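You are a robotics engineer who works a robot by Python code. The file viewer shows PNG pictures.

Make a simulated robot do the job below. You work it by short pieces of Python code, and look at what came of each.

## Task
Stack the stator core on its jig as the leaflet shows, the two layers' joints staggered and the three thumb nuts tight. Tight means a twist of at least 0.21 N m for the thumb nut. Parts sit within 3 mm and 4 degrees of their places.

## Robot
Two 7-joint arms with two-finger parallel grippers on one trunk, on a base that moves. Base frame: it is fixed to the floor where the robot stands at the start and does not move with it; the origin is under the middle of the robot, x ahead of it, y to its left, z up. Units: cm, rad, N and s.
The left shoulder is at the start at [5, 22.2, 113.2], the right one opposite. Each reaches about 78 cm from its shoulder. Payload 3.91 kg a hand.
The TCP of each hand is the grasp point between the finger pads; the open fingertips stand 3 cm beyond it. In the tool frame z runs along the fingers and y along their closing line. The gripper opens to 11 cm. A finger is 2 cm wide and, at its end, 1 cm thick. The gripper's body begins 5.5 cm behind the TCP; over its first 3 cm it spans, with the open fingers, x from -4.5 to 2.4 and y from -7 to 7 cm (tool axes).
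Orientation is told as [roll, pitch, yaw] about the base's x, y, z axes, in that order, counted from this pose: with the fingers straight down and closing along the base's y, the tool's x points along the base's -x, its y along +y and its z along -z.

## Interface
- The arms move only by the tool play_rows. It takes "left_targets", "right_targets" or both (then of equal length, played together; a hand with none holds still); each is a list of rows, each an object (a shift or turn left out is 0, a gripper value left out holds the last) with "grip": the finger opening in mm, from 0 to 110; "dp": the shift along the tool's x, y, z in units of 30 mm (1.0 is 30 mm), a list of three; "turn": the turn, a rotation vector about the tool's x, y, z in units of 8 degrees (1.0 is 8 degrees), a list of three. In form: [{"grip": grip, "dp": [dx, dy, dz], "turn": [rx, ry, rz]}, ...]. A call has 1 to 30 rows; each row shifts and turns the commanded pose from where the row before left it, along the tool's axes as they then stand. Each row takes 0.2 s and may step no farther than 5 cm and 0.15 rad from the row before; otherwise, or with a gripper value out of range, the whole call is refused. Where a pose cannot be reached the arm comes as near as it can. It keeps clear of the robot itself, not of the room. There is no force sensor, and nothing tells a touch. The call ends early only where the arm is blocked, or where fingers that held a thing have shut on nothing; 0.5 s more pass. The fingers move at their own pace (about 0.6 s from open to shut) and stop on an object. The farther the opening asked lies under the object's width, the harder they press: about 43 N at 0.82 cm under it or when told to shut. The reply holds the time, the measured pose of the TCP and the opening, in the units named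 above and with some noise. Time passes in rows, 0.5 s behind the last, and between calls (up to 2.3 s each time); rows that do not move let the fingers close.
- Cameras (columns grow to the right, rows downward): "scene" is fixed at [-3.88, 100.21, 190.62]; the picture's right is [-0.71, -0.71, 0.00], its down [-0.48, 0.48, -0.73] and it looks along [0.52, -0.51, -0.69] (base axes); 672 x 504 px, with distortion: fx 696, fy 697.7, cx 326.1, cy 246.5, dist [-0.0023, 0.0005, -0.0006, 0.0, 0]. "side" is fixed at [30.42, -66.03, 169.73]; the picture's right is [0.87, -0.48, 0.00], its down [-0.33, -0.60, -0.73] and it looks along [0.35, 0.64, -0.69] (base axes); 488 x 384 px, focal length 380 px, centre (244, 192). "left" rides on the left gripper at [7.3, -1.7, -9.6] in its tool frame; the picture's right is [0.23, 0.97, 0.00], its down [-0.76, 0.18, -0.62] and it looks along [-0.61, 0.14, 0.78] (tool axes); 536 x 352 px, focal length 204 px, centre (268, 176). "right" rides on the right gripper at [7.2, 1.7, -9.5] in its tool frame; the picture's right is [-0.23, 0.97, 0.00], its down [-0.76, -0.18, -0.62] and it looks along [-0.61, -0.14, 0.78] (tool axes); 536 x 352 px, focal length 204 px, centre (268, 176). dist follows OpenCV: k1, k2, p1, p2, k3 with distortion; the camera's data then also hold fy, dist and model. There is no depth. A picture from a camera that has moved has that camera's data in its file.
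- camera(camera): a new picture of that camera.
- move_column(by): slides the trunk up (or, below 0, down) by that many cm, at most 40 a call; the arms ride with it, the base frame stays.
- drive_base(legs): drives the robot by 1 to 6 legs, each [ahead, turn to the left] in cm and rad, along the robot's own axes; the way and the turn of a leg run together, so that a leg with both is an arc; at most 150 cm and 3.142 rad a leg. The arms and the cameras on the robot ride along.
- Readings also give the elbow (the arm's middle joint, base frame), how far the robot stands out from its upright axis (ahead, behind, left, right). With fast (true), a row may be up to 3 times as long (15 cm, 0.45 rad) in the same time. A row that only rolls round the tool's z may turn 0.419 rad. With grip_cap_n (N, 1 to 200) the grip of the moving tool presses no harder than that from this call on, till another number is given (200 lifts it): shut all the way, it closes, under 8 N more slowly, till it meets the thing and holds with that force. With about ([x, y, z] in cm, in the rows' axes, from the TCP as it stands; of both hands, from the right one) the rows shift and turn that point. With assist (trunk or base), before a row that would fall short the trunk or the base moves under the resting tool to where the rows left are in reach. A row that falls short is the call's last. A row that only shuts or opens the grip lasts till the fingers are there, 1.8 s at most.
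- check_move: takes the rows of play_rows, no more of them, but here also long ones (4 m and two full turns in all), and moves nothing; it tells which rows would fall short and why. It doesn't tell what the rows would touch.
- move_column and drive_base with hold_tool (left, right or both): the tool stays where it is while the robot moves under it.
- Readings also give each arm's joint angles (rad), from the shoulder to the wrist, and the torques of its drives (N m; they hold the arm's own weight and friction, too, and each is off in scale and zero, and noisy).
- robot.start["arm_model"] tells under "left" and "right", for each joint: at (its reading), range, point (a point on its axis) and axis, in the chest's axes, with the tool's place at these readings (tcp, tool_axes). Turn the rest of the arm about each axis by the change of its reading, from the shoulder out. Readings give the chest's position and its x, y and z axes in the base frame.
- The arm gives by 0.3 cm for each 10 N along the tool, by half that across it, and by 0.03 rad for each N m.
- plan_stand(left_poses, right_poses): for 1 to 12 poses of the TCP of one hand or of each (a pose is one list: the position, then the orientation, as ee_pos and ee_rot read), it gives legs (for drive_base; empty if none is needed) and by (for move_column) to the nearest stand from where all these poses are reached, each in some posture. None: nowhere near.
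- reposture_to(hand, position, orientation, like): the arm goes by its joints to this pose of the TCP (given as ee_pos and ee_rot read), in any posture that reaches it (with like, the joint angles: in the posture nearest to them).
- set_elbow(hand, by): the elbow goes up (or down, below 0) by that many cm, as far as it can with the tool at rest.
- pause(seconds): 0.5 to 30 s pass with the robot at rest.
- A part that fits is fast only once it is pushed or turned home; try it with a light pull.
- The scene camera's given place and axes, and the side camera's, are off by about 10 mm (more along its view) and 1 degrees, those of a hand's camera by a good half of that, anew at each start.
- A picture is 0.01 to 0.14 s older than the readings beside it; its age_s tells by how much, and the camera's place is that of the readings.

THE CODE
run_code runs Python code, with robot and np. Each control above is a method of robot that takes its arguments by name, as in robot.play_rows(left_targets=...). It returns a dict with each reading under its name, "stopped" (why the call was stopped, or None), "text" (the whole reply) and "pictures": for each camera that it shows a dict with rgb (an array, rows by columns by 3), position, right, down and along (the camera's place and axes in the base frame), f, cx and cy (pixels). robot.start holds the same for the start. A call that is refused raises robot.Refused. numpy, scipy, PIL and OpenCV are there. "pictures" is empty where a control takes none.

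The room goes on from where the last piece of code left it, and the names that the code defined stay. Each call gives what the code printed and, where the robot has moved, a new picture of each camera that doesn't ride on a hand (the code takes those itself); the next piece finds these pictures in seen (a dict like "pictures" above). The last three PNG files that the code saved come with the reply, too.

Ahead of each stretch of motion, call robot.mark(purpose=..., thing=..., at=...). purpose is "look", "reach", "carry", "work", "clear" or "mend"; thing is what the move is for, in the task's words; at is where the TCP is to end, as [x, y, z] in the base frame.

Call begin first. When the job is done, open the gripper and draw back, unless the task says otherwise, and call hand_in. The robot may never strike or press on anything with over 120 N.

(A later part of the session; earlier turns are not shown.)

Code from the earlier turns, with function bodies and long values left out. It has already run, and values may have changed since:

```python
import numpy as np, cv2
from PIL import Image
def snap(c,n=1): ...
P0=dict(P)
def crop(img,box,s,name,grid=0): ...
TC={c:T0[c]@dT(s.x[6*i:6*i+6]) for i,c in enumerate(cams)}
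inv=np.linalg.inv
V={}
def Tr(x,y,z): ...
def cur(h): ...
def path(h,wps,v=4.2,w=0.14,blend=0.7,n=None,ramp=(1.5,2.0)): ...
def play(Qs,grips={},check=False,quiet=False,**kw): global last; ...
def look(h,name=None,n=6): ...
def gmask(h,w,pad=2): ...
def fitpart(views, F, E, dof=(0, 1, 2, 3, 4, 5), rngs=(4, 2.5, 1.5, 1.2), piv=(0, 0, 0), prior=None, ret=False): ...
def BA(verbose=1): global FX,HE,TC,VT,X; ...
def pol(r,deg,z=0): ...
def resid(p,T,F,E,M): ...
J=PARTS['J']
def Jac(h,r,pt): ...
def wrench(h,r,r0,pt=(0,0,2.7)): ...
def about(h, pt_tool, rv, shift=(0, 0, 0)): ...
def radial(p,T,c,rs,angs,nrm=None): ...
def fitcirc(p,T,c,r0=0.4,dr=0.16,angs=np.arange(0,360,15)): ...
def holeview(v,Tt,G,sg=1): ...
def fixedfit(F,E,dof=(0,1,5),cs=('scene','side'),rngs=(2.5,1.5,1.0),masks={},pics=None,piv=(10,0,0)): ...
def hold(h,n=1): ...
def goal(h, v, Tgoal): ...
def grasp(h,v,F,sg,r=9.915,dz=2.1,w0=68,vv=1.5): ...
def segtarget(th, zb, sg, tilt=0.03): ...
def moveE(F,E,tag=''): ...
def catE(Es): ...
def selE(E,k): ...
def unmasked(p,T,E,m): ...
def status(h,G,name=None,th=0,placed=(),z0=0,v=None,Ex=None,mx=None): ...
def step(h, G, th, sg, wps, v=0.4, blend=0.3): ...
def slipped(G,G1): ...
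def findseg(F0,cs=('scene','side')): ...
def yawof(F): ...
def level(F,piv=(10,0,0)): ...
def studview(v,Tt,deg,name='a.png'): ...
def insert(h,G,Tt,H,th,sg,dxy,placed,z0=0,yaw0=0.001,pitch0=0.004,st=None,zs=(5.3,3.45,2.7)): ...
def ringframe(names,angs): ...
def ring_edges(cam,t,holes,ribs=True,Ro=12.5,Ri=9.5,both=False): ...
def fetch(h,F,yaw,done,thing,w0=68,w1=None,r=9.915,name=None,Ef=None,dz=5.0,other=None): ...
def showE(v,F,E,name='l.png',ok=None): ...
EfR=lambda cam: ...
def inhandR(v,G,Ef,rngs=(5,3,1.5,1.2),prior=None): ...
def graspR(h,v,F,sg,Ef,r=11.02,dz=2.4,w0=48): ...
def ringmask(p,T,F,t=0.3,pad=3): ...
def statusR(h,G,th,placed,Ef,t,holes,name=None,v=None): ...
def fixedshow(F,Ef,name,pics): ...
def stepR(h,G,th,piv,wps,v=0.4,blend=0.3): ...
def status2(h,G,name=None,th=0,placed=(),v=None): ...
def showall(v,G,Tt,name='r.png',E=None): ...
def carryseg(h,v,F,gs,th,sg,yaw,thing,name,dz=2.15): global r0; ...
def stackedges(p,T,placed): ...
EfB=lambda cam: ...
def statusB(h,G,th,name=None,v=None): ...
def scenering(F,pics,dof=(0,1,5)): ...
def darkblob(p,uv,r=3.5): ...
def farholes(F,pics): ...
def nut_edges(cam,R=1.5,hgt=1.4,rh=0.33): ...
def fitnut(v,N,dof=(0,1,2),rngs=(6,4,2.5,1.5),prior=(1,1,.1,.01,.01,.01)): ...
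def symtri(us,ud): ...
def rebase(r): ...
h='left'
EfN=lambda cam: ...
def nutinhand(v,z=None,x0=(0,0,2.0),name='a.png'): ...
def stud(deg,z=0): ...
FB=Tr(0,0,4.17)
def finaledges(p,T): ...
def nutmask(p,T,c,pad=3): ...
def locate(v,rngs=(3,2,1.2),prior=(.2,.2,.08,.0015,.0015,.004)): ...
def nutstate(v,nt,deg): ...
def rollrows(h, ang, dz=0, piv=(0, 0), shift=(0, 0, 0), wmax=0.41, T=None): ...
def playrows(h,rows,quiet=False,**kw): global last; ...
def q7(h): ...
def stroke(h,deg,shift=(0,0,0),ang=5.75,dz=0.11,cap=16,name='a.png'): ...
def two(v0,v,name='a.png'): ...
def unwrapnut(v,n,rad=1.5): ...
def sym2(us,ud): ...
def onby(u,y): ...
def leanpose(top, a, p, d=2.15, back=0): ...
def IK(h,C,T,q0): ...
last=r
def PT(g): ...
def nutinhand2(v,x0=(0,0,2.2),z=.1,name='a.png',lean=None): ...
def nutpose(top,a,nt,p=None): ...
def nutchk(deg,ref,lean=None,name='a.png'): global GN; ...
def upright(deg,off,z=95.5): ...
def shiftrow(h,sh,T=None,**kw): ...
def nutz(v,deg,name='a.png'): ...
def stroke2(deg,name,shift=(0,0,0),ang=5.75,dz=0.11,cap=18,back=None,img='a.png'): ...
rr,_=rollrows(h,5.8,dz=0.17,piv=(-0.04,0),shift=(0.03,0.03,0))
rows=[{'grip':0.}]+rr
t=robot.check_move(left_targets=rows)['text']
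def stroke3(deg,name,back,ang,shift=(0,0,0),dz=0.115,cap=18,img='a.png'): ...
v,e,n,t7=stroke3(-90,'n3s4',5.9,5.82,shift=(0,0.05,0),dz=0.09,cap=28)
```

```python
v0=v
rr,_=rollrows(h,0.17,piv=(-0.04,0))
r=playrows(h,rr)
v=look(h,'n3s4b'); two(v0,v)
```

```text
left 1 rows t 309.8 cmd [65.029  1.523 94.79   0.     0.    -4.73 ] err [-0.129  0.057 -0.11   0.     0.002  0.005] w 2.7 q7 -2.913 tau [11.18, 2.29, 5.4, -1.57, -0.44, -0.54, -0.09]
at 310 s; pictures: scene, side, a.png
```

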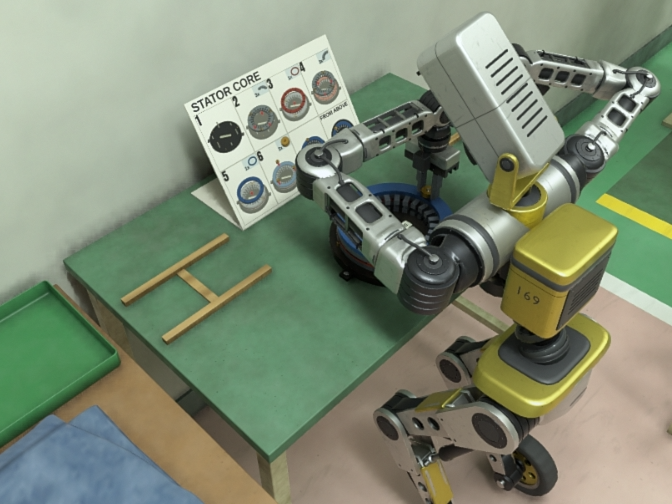

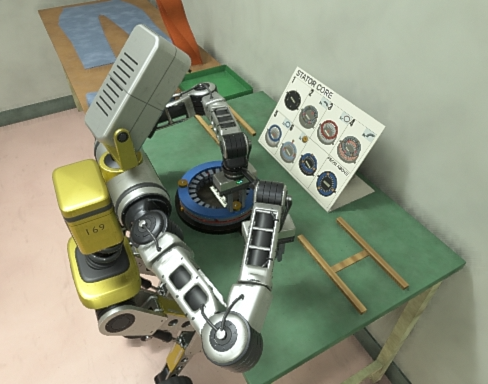

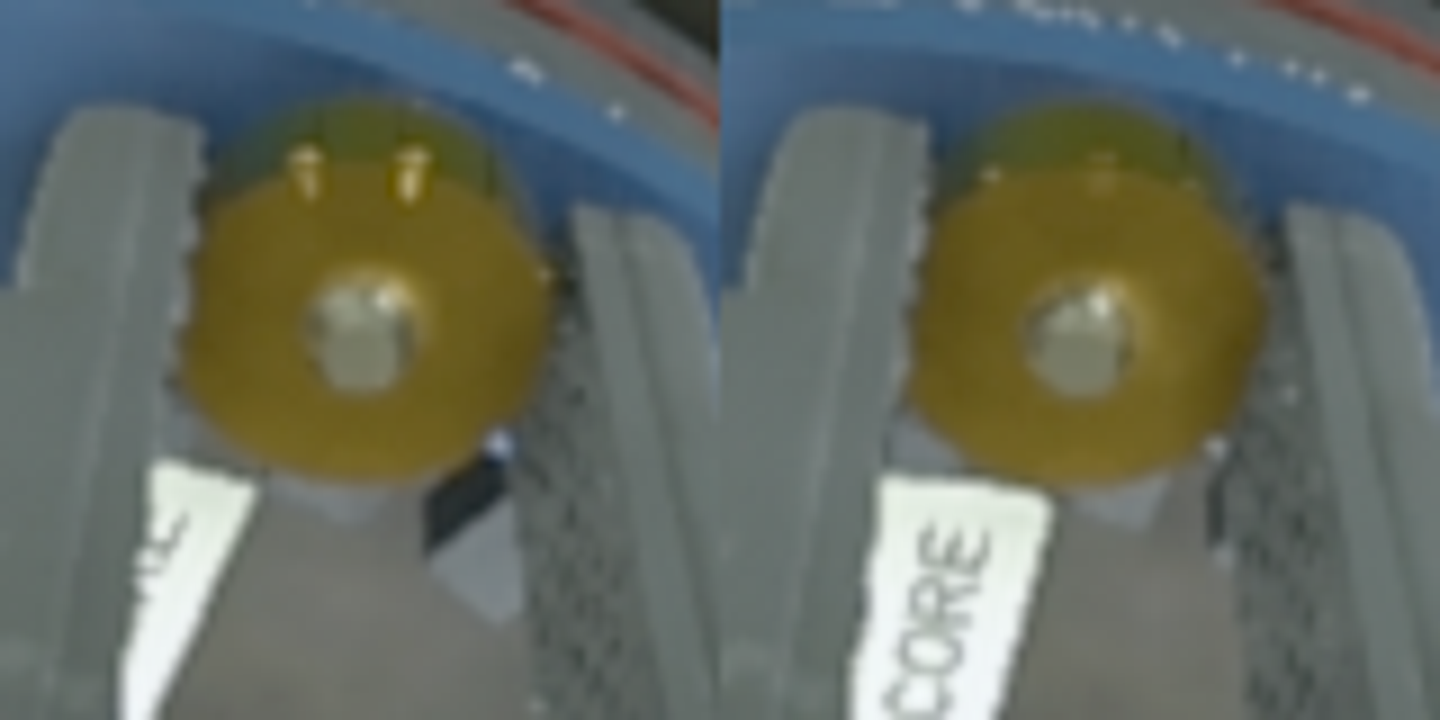

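```python
v0=v
for a in (0.12,0.1,0.08,0.06):
    rr,_=rollrows(h,a,piv=(-0.04,0)); t=robot.check_move(left_targets=rr)['text']; print(a,t[:150])
    if t.startswith('every'): break
a=min(a,0.08); rr,_=rollrows(h,a,piv=(-0.04,0))
r=playrows(h,rr); print(r['left_elbow'])
v=look(h,'n3s4c'); two(v0,v)
```

```text
0.12 every row is in reach
left 1 rows t 310.3 cmd [65.026  1.523 94.79   0.     0.    -4.81 ] err [-0.116  0.057 -0.11   0.003  0.004  0.015] w 2.74 q7 -2.988 tau [11.25, 2.22, 5.41, -2.06, -0.59, -0.23, -0.36]
[70.12, 30.11, 111.27]
at 310 s; pictures: scene, side, a.png
```

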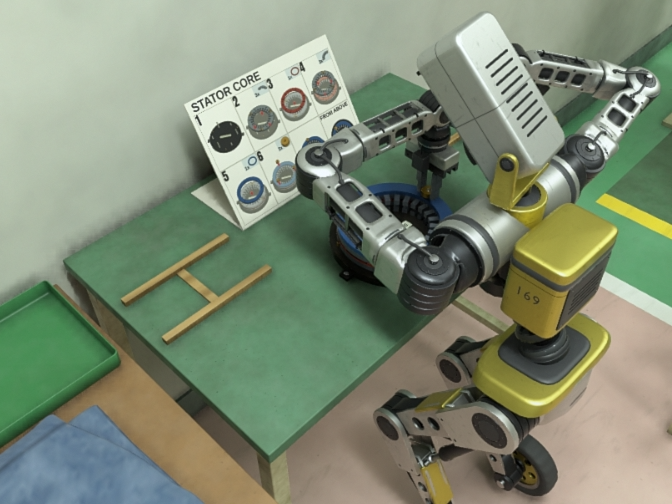

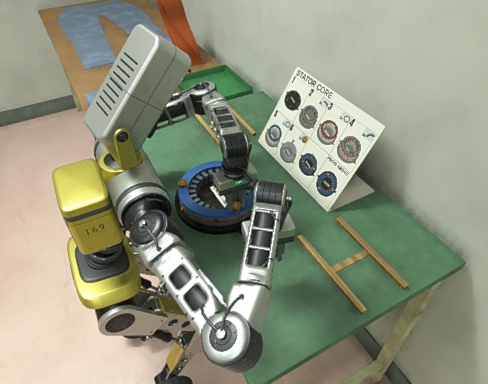

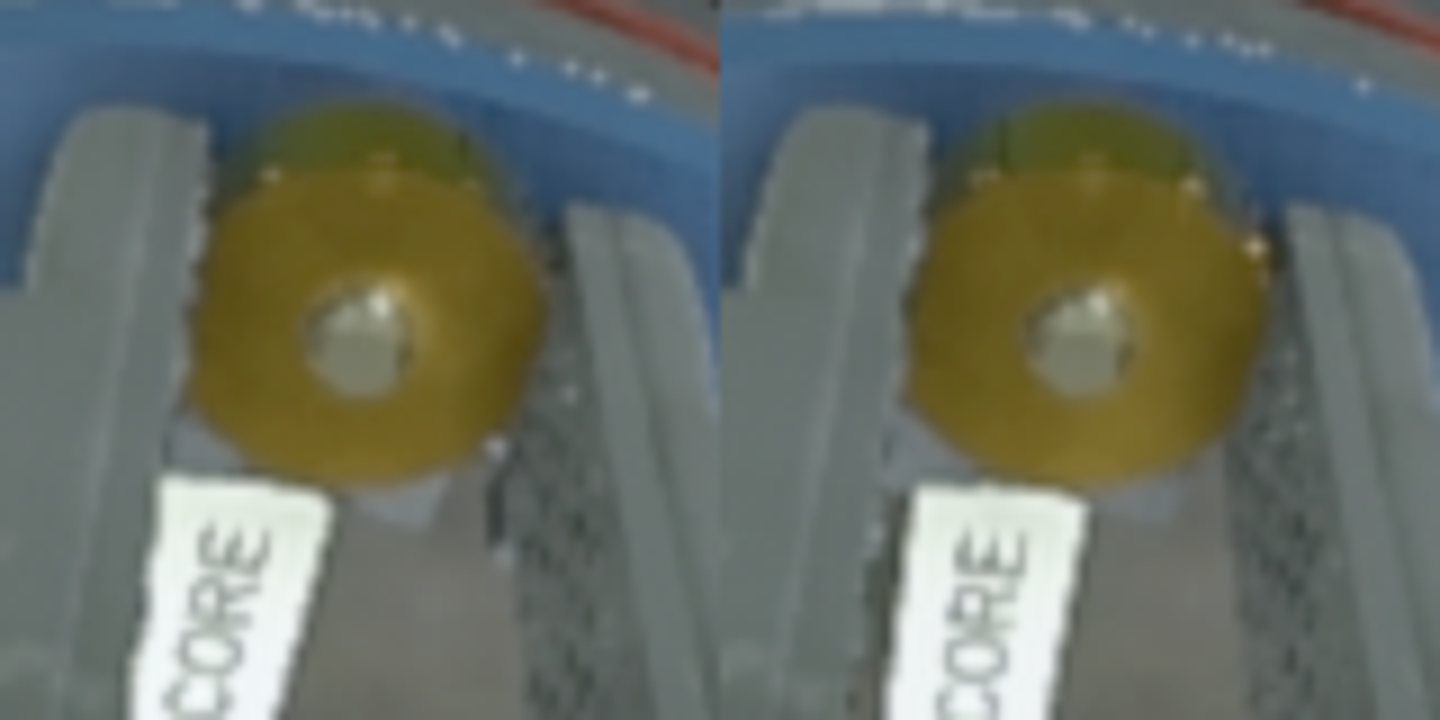

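```python
c=cur(h); g=np.r_[c[0]+1,c[1]+2.5,112,0,0,c[5]+0.3]
Q=np.vstack([hold(h,2),path(h,[np.r_[c[:2],c[2]+4,0,0,c[5]],g])])
t=play({h:Q},{h:70},check=True); print(t[:300])
if t.startswith('every'):
    robot.mark(purpose='clear',thing='thumb nut',at=[float(a) for a in g[:3]])
    r=play({h:Q},{h:70},grip_cap_n=200)
    v=look(h,'final',n=16); crop(v['p']['rgb'],(130,0,410,240),5,'a.png')
    ps=snap('scene',10); pd_=snap('side',10)
    crop(pd_['rgb'],(160,140,280,250),9,'b.png'); crop(ps['rgb'],(170,25,480,300),4,'c.png')
```

```text
every row is in reach
left 8 rows t 312.7 cmd [ 66.026   4.023 112.      0.      0.     -4.51 ] err [-0.066  0.137 -0.06   0.    -0.001  0.002] w 6.96
   q [2.054, -0.009, -1.251, 1.47, 2.046, -1.897, -2.845] tau [9.54, 3.05, 4.92, -2.4, -0.07, 0.09, 0.09] el [66.82, 31.24, 120.95] chest [35.11, 11.89, 106.47]
at 313 s; pictures: scene, side, a.png, b.png, c.png
```

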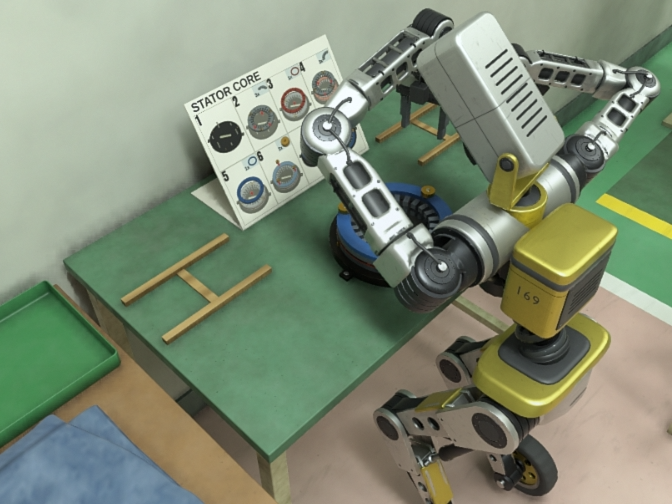

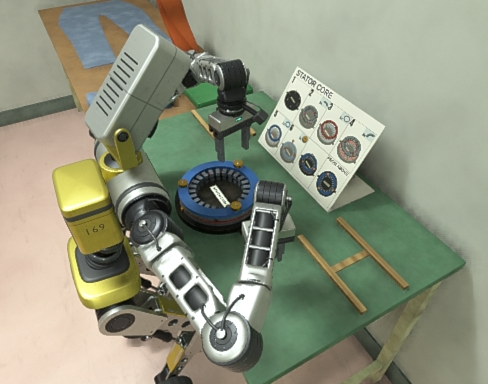

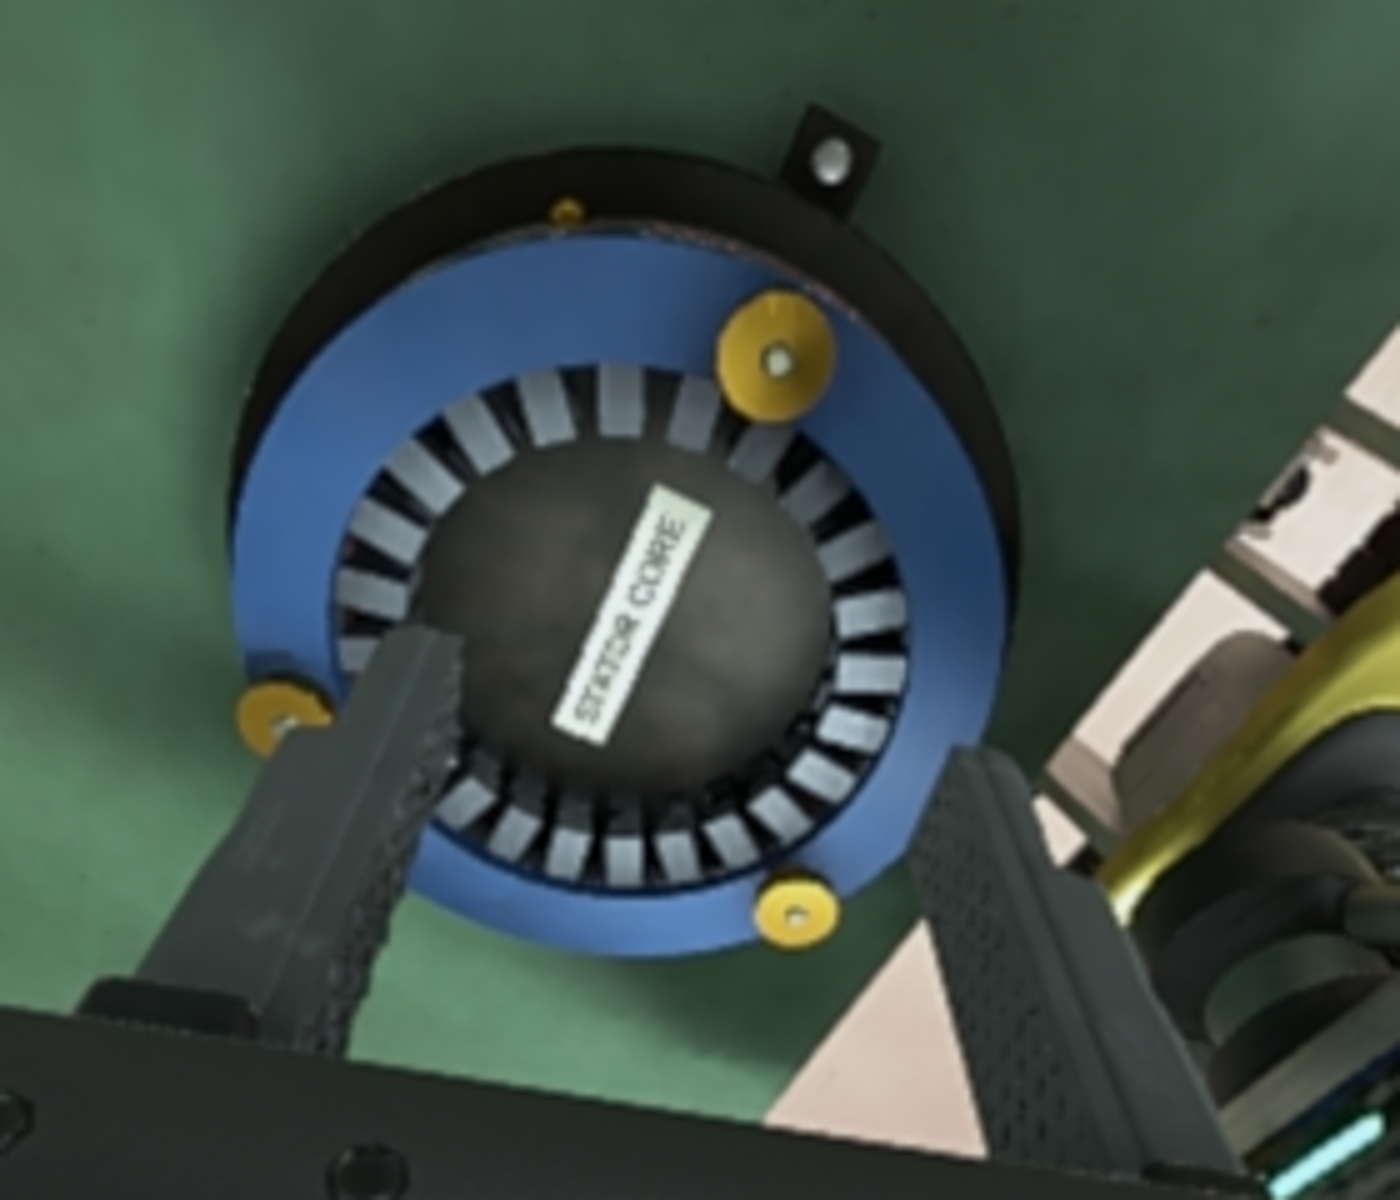

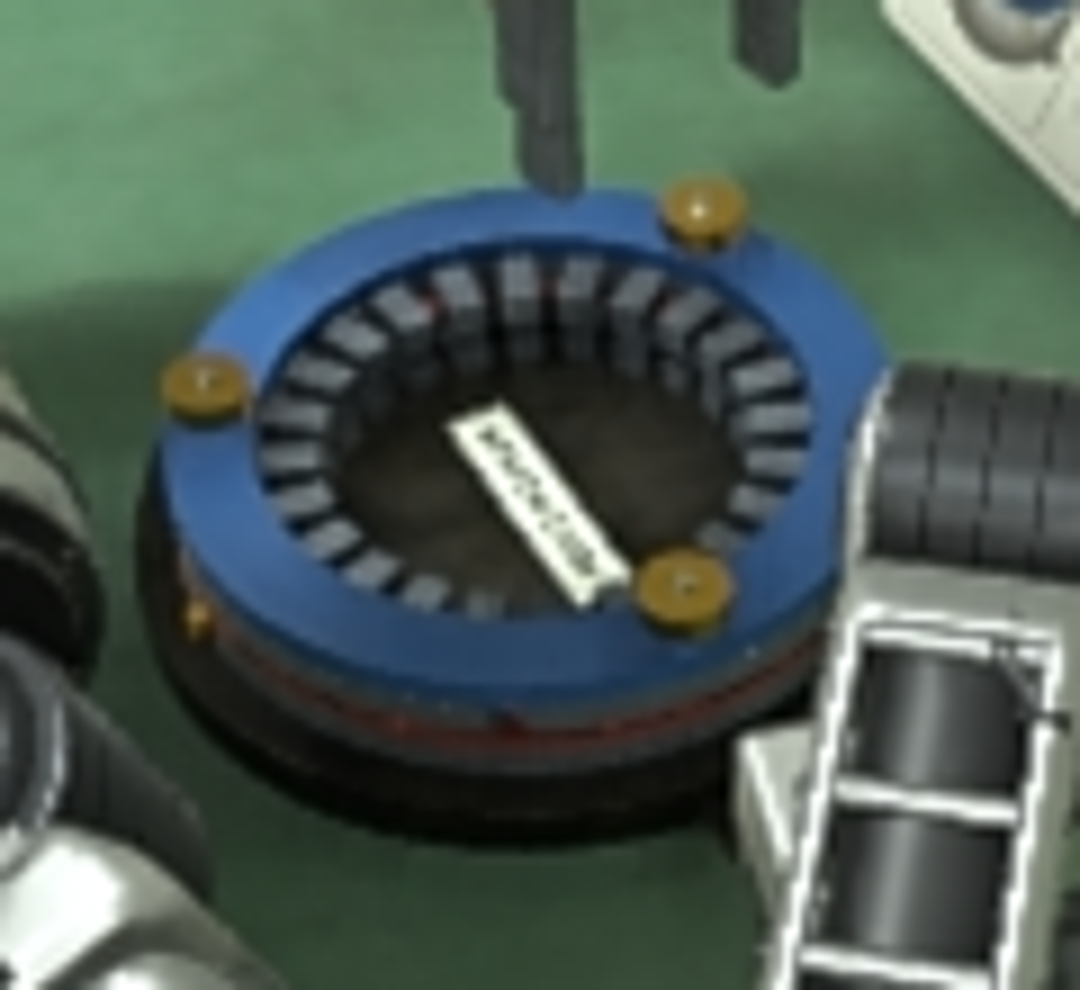

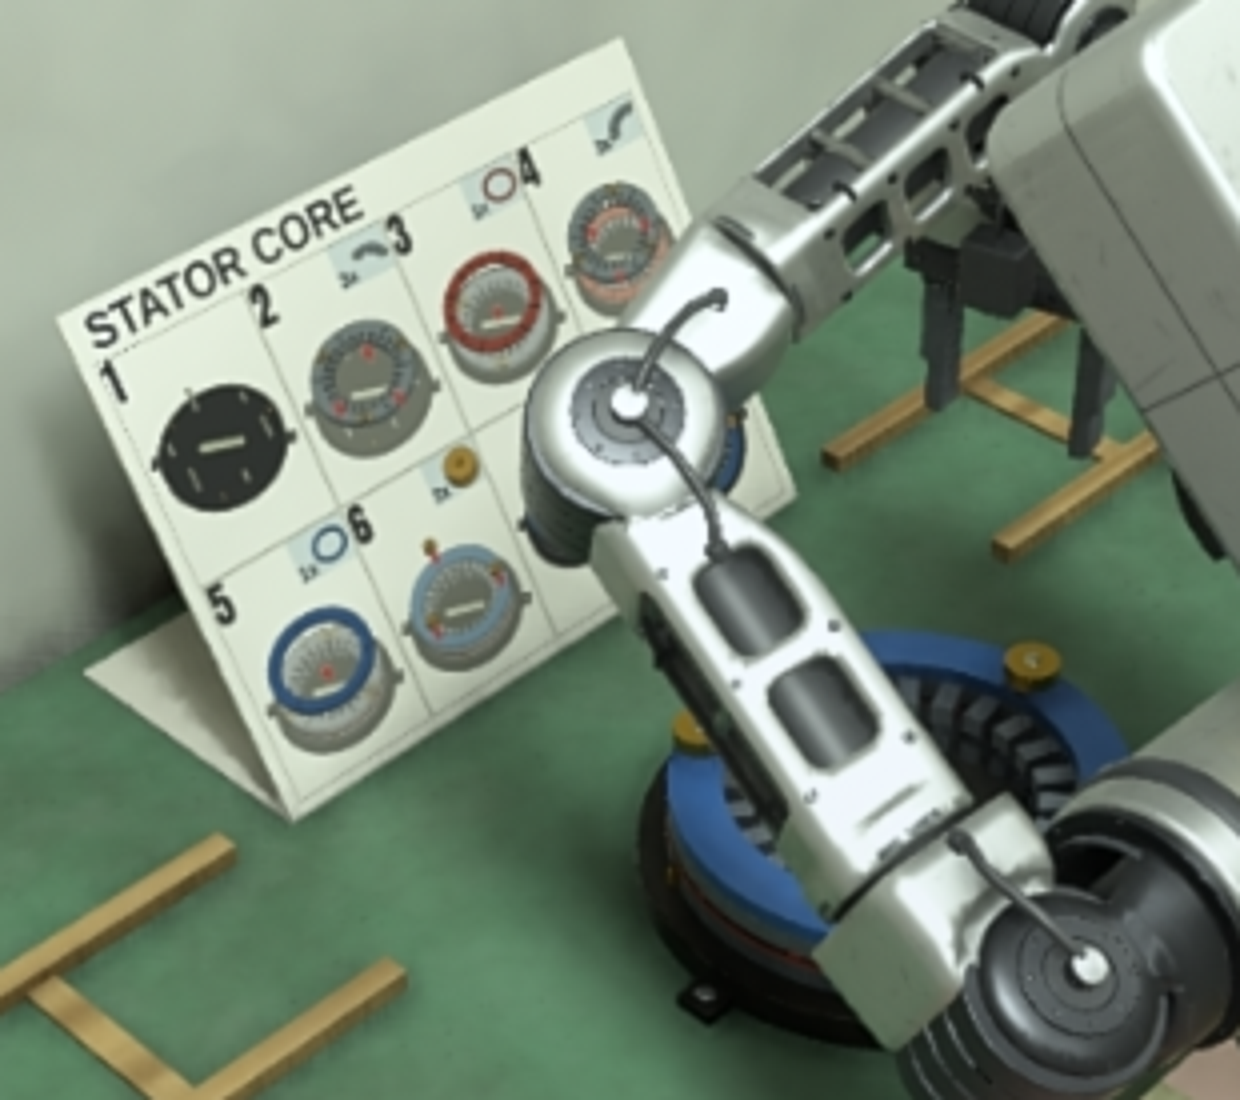

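```python
Tt=locate(v); Tc=Tt@HE[h]
Er=ring_edges(Tc[:3,3]-FB[:3,3],1.0,[],ribs=False,Ri=9.59); Er=selE(Er,(Er[2]=='outtop')|(Er[2]=='intop'))
m=gmask(h,v['w'])
for d in(150,30,-90): m|=nutmask(v['p'],Tc,pol(11,d,5.7))
F,I=fitpart([(v['p'],Tc,m)],FB,Er,dof=(0,1,2,3,4),rngs=(2,1.2),prior=(.3,.3,.3,.02,.02,.02)); print('ring',F[:3,3],np.degrees(F[:2,2]),I['sd'])
for d in(150,30,-90):
    N=Tr(*pol(11,d,5.65)); E=EfN((inv(N)@Tc)[:3,3]); E=selE(E,E[2]!='hole')
    F,I=fitpart([(v['p'],Tc,gmask(h,v['w'])),(pd_,inv(J)@TC['side'],None)],N,E,dof=(0,1,2),rngs=(2,1.2),prior=(.1,.1,1,1,1,1)); print('nut',d,F[:3,3]-pol(11,d),I['sd'])
Image.fromarray(((P0['scene']['rgb'].astype(int)+ps['rgb'])//2).astype(np.uint8)).resize((1344,1008)).save('a.png')
Image.fromarray(((P0['side']['rgb'].astype(int)+pd_['rgb'])//2).astype(np.uint8)).resize((976,768)).save('b.png')
```

```text
jig d [0.043 0.1   0.038 0.    0.    0.005] sd [0.021 0.02  0.018 0.001 0.001 0.001] 580 0.246 {'btip': (0.016, 82), 'rim': (0.085, 32), 'labe': (0.032, 16), 'uintop': (0.051, 54), 'bside': (0.052, 224), 'lab': (0.042, 50), 'uouttop': (0.004, 116)}
ring [-0.012  0.035  4.222] [0.169 0.339] [0.009 0.008 0.022 0.002 0.003]
nut 150 [0.014 0.067 5.534] [0.024 0.041 0.051]
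nut 30 [ 0.049 -0.063  5.626] [0.032 0.078 0.081]
nut -90 [-0.013  0.036  5.625] [0.011 0.013 0.035]
at 313 s; pictures: a.png, b.png
```

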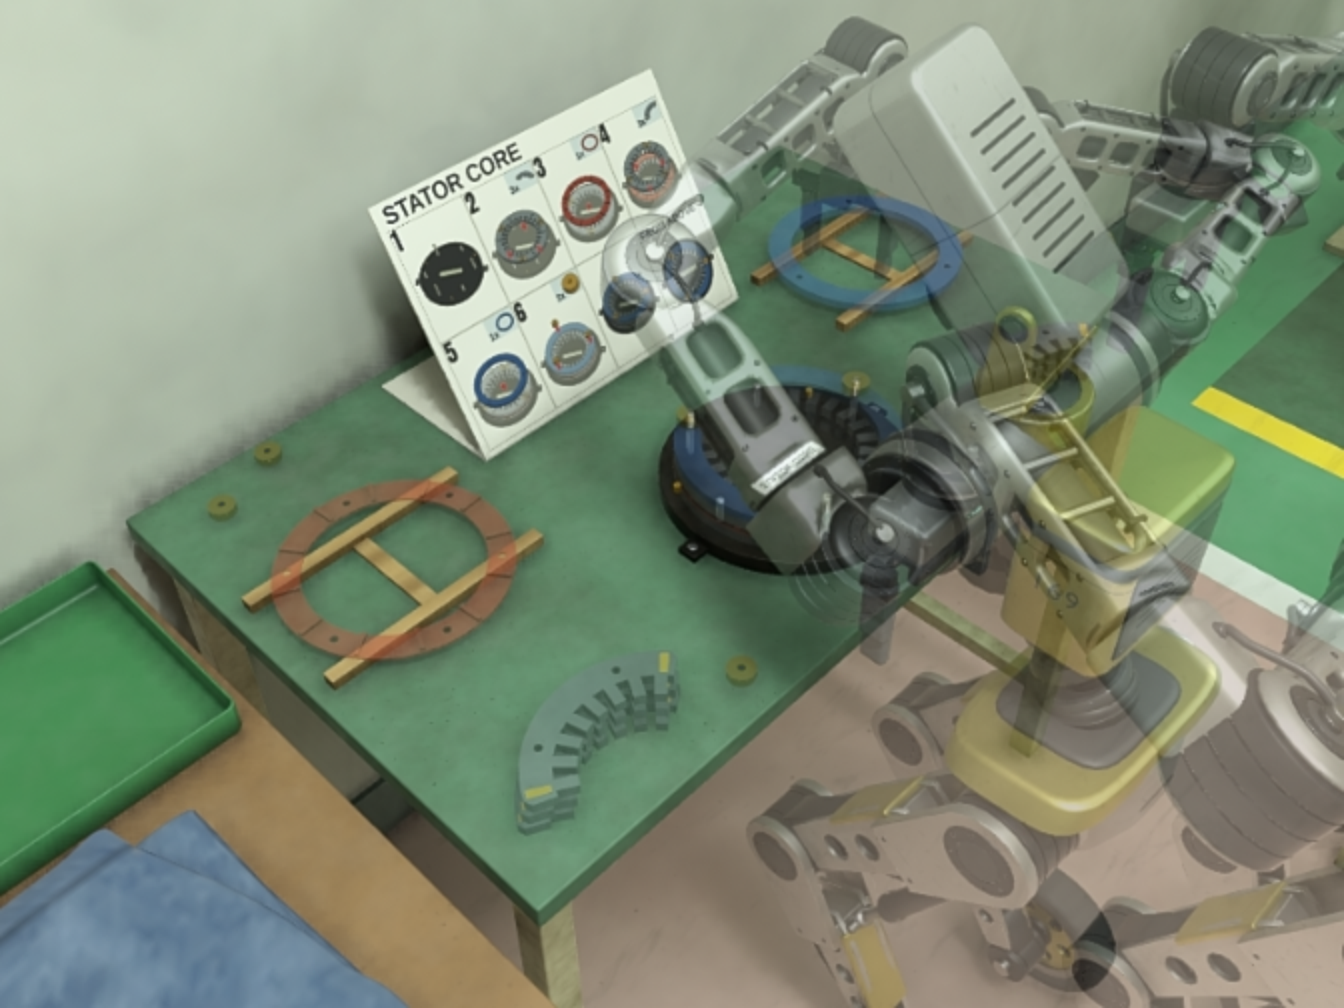

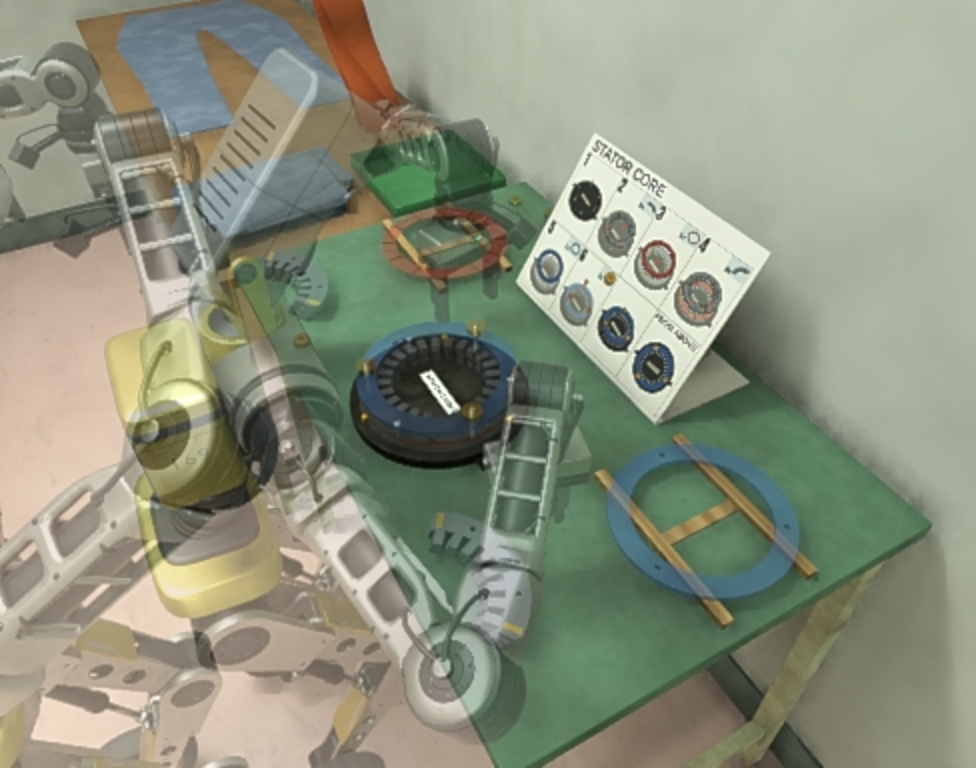

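Request:
hand_in()

```text
Handed in.
```

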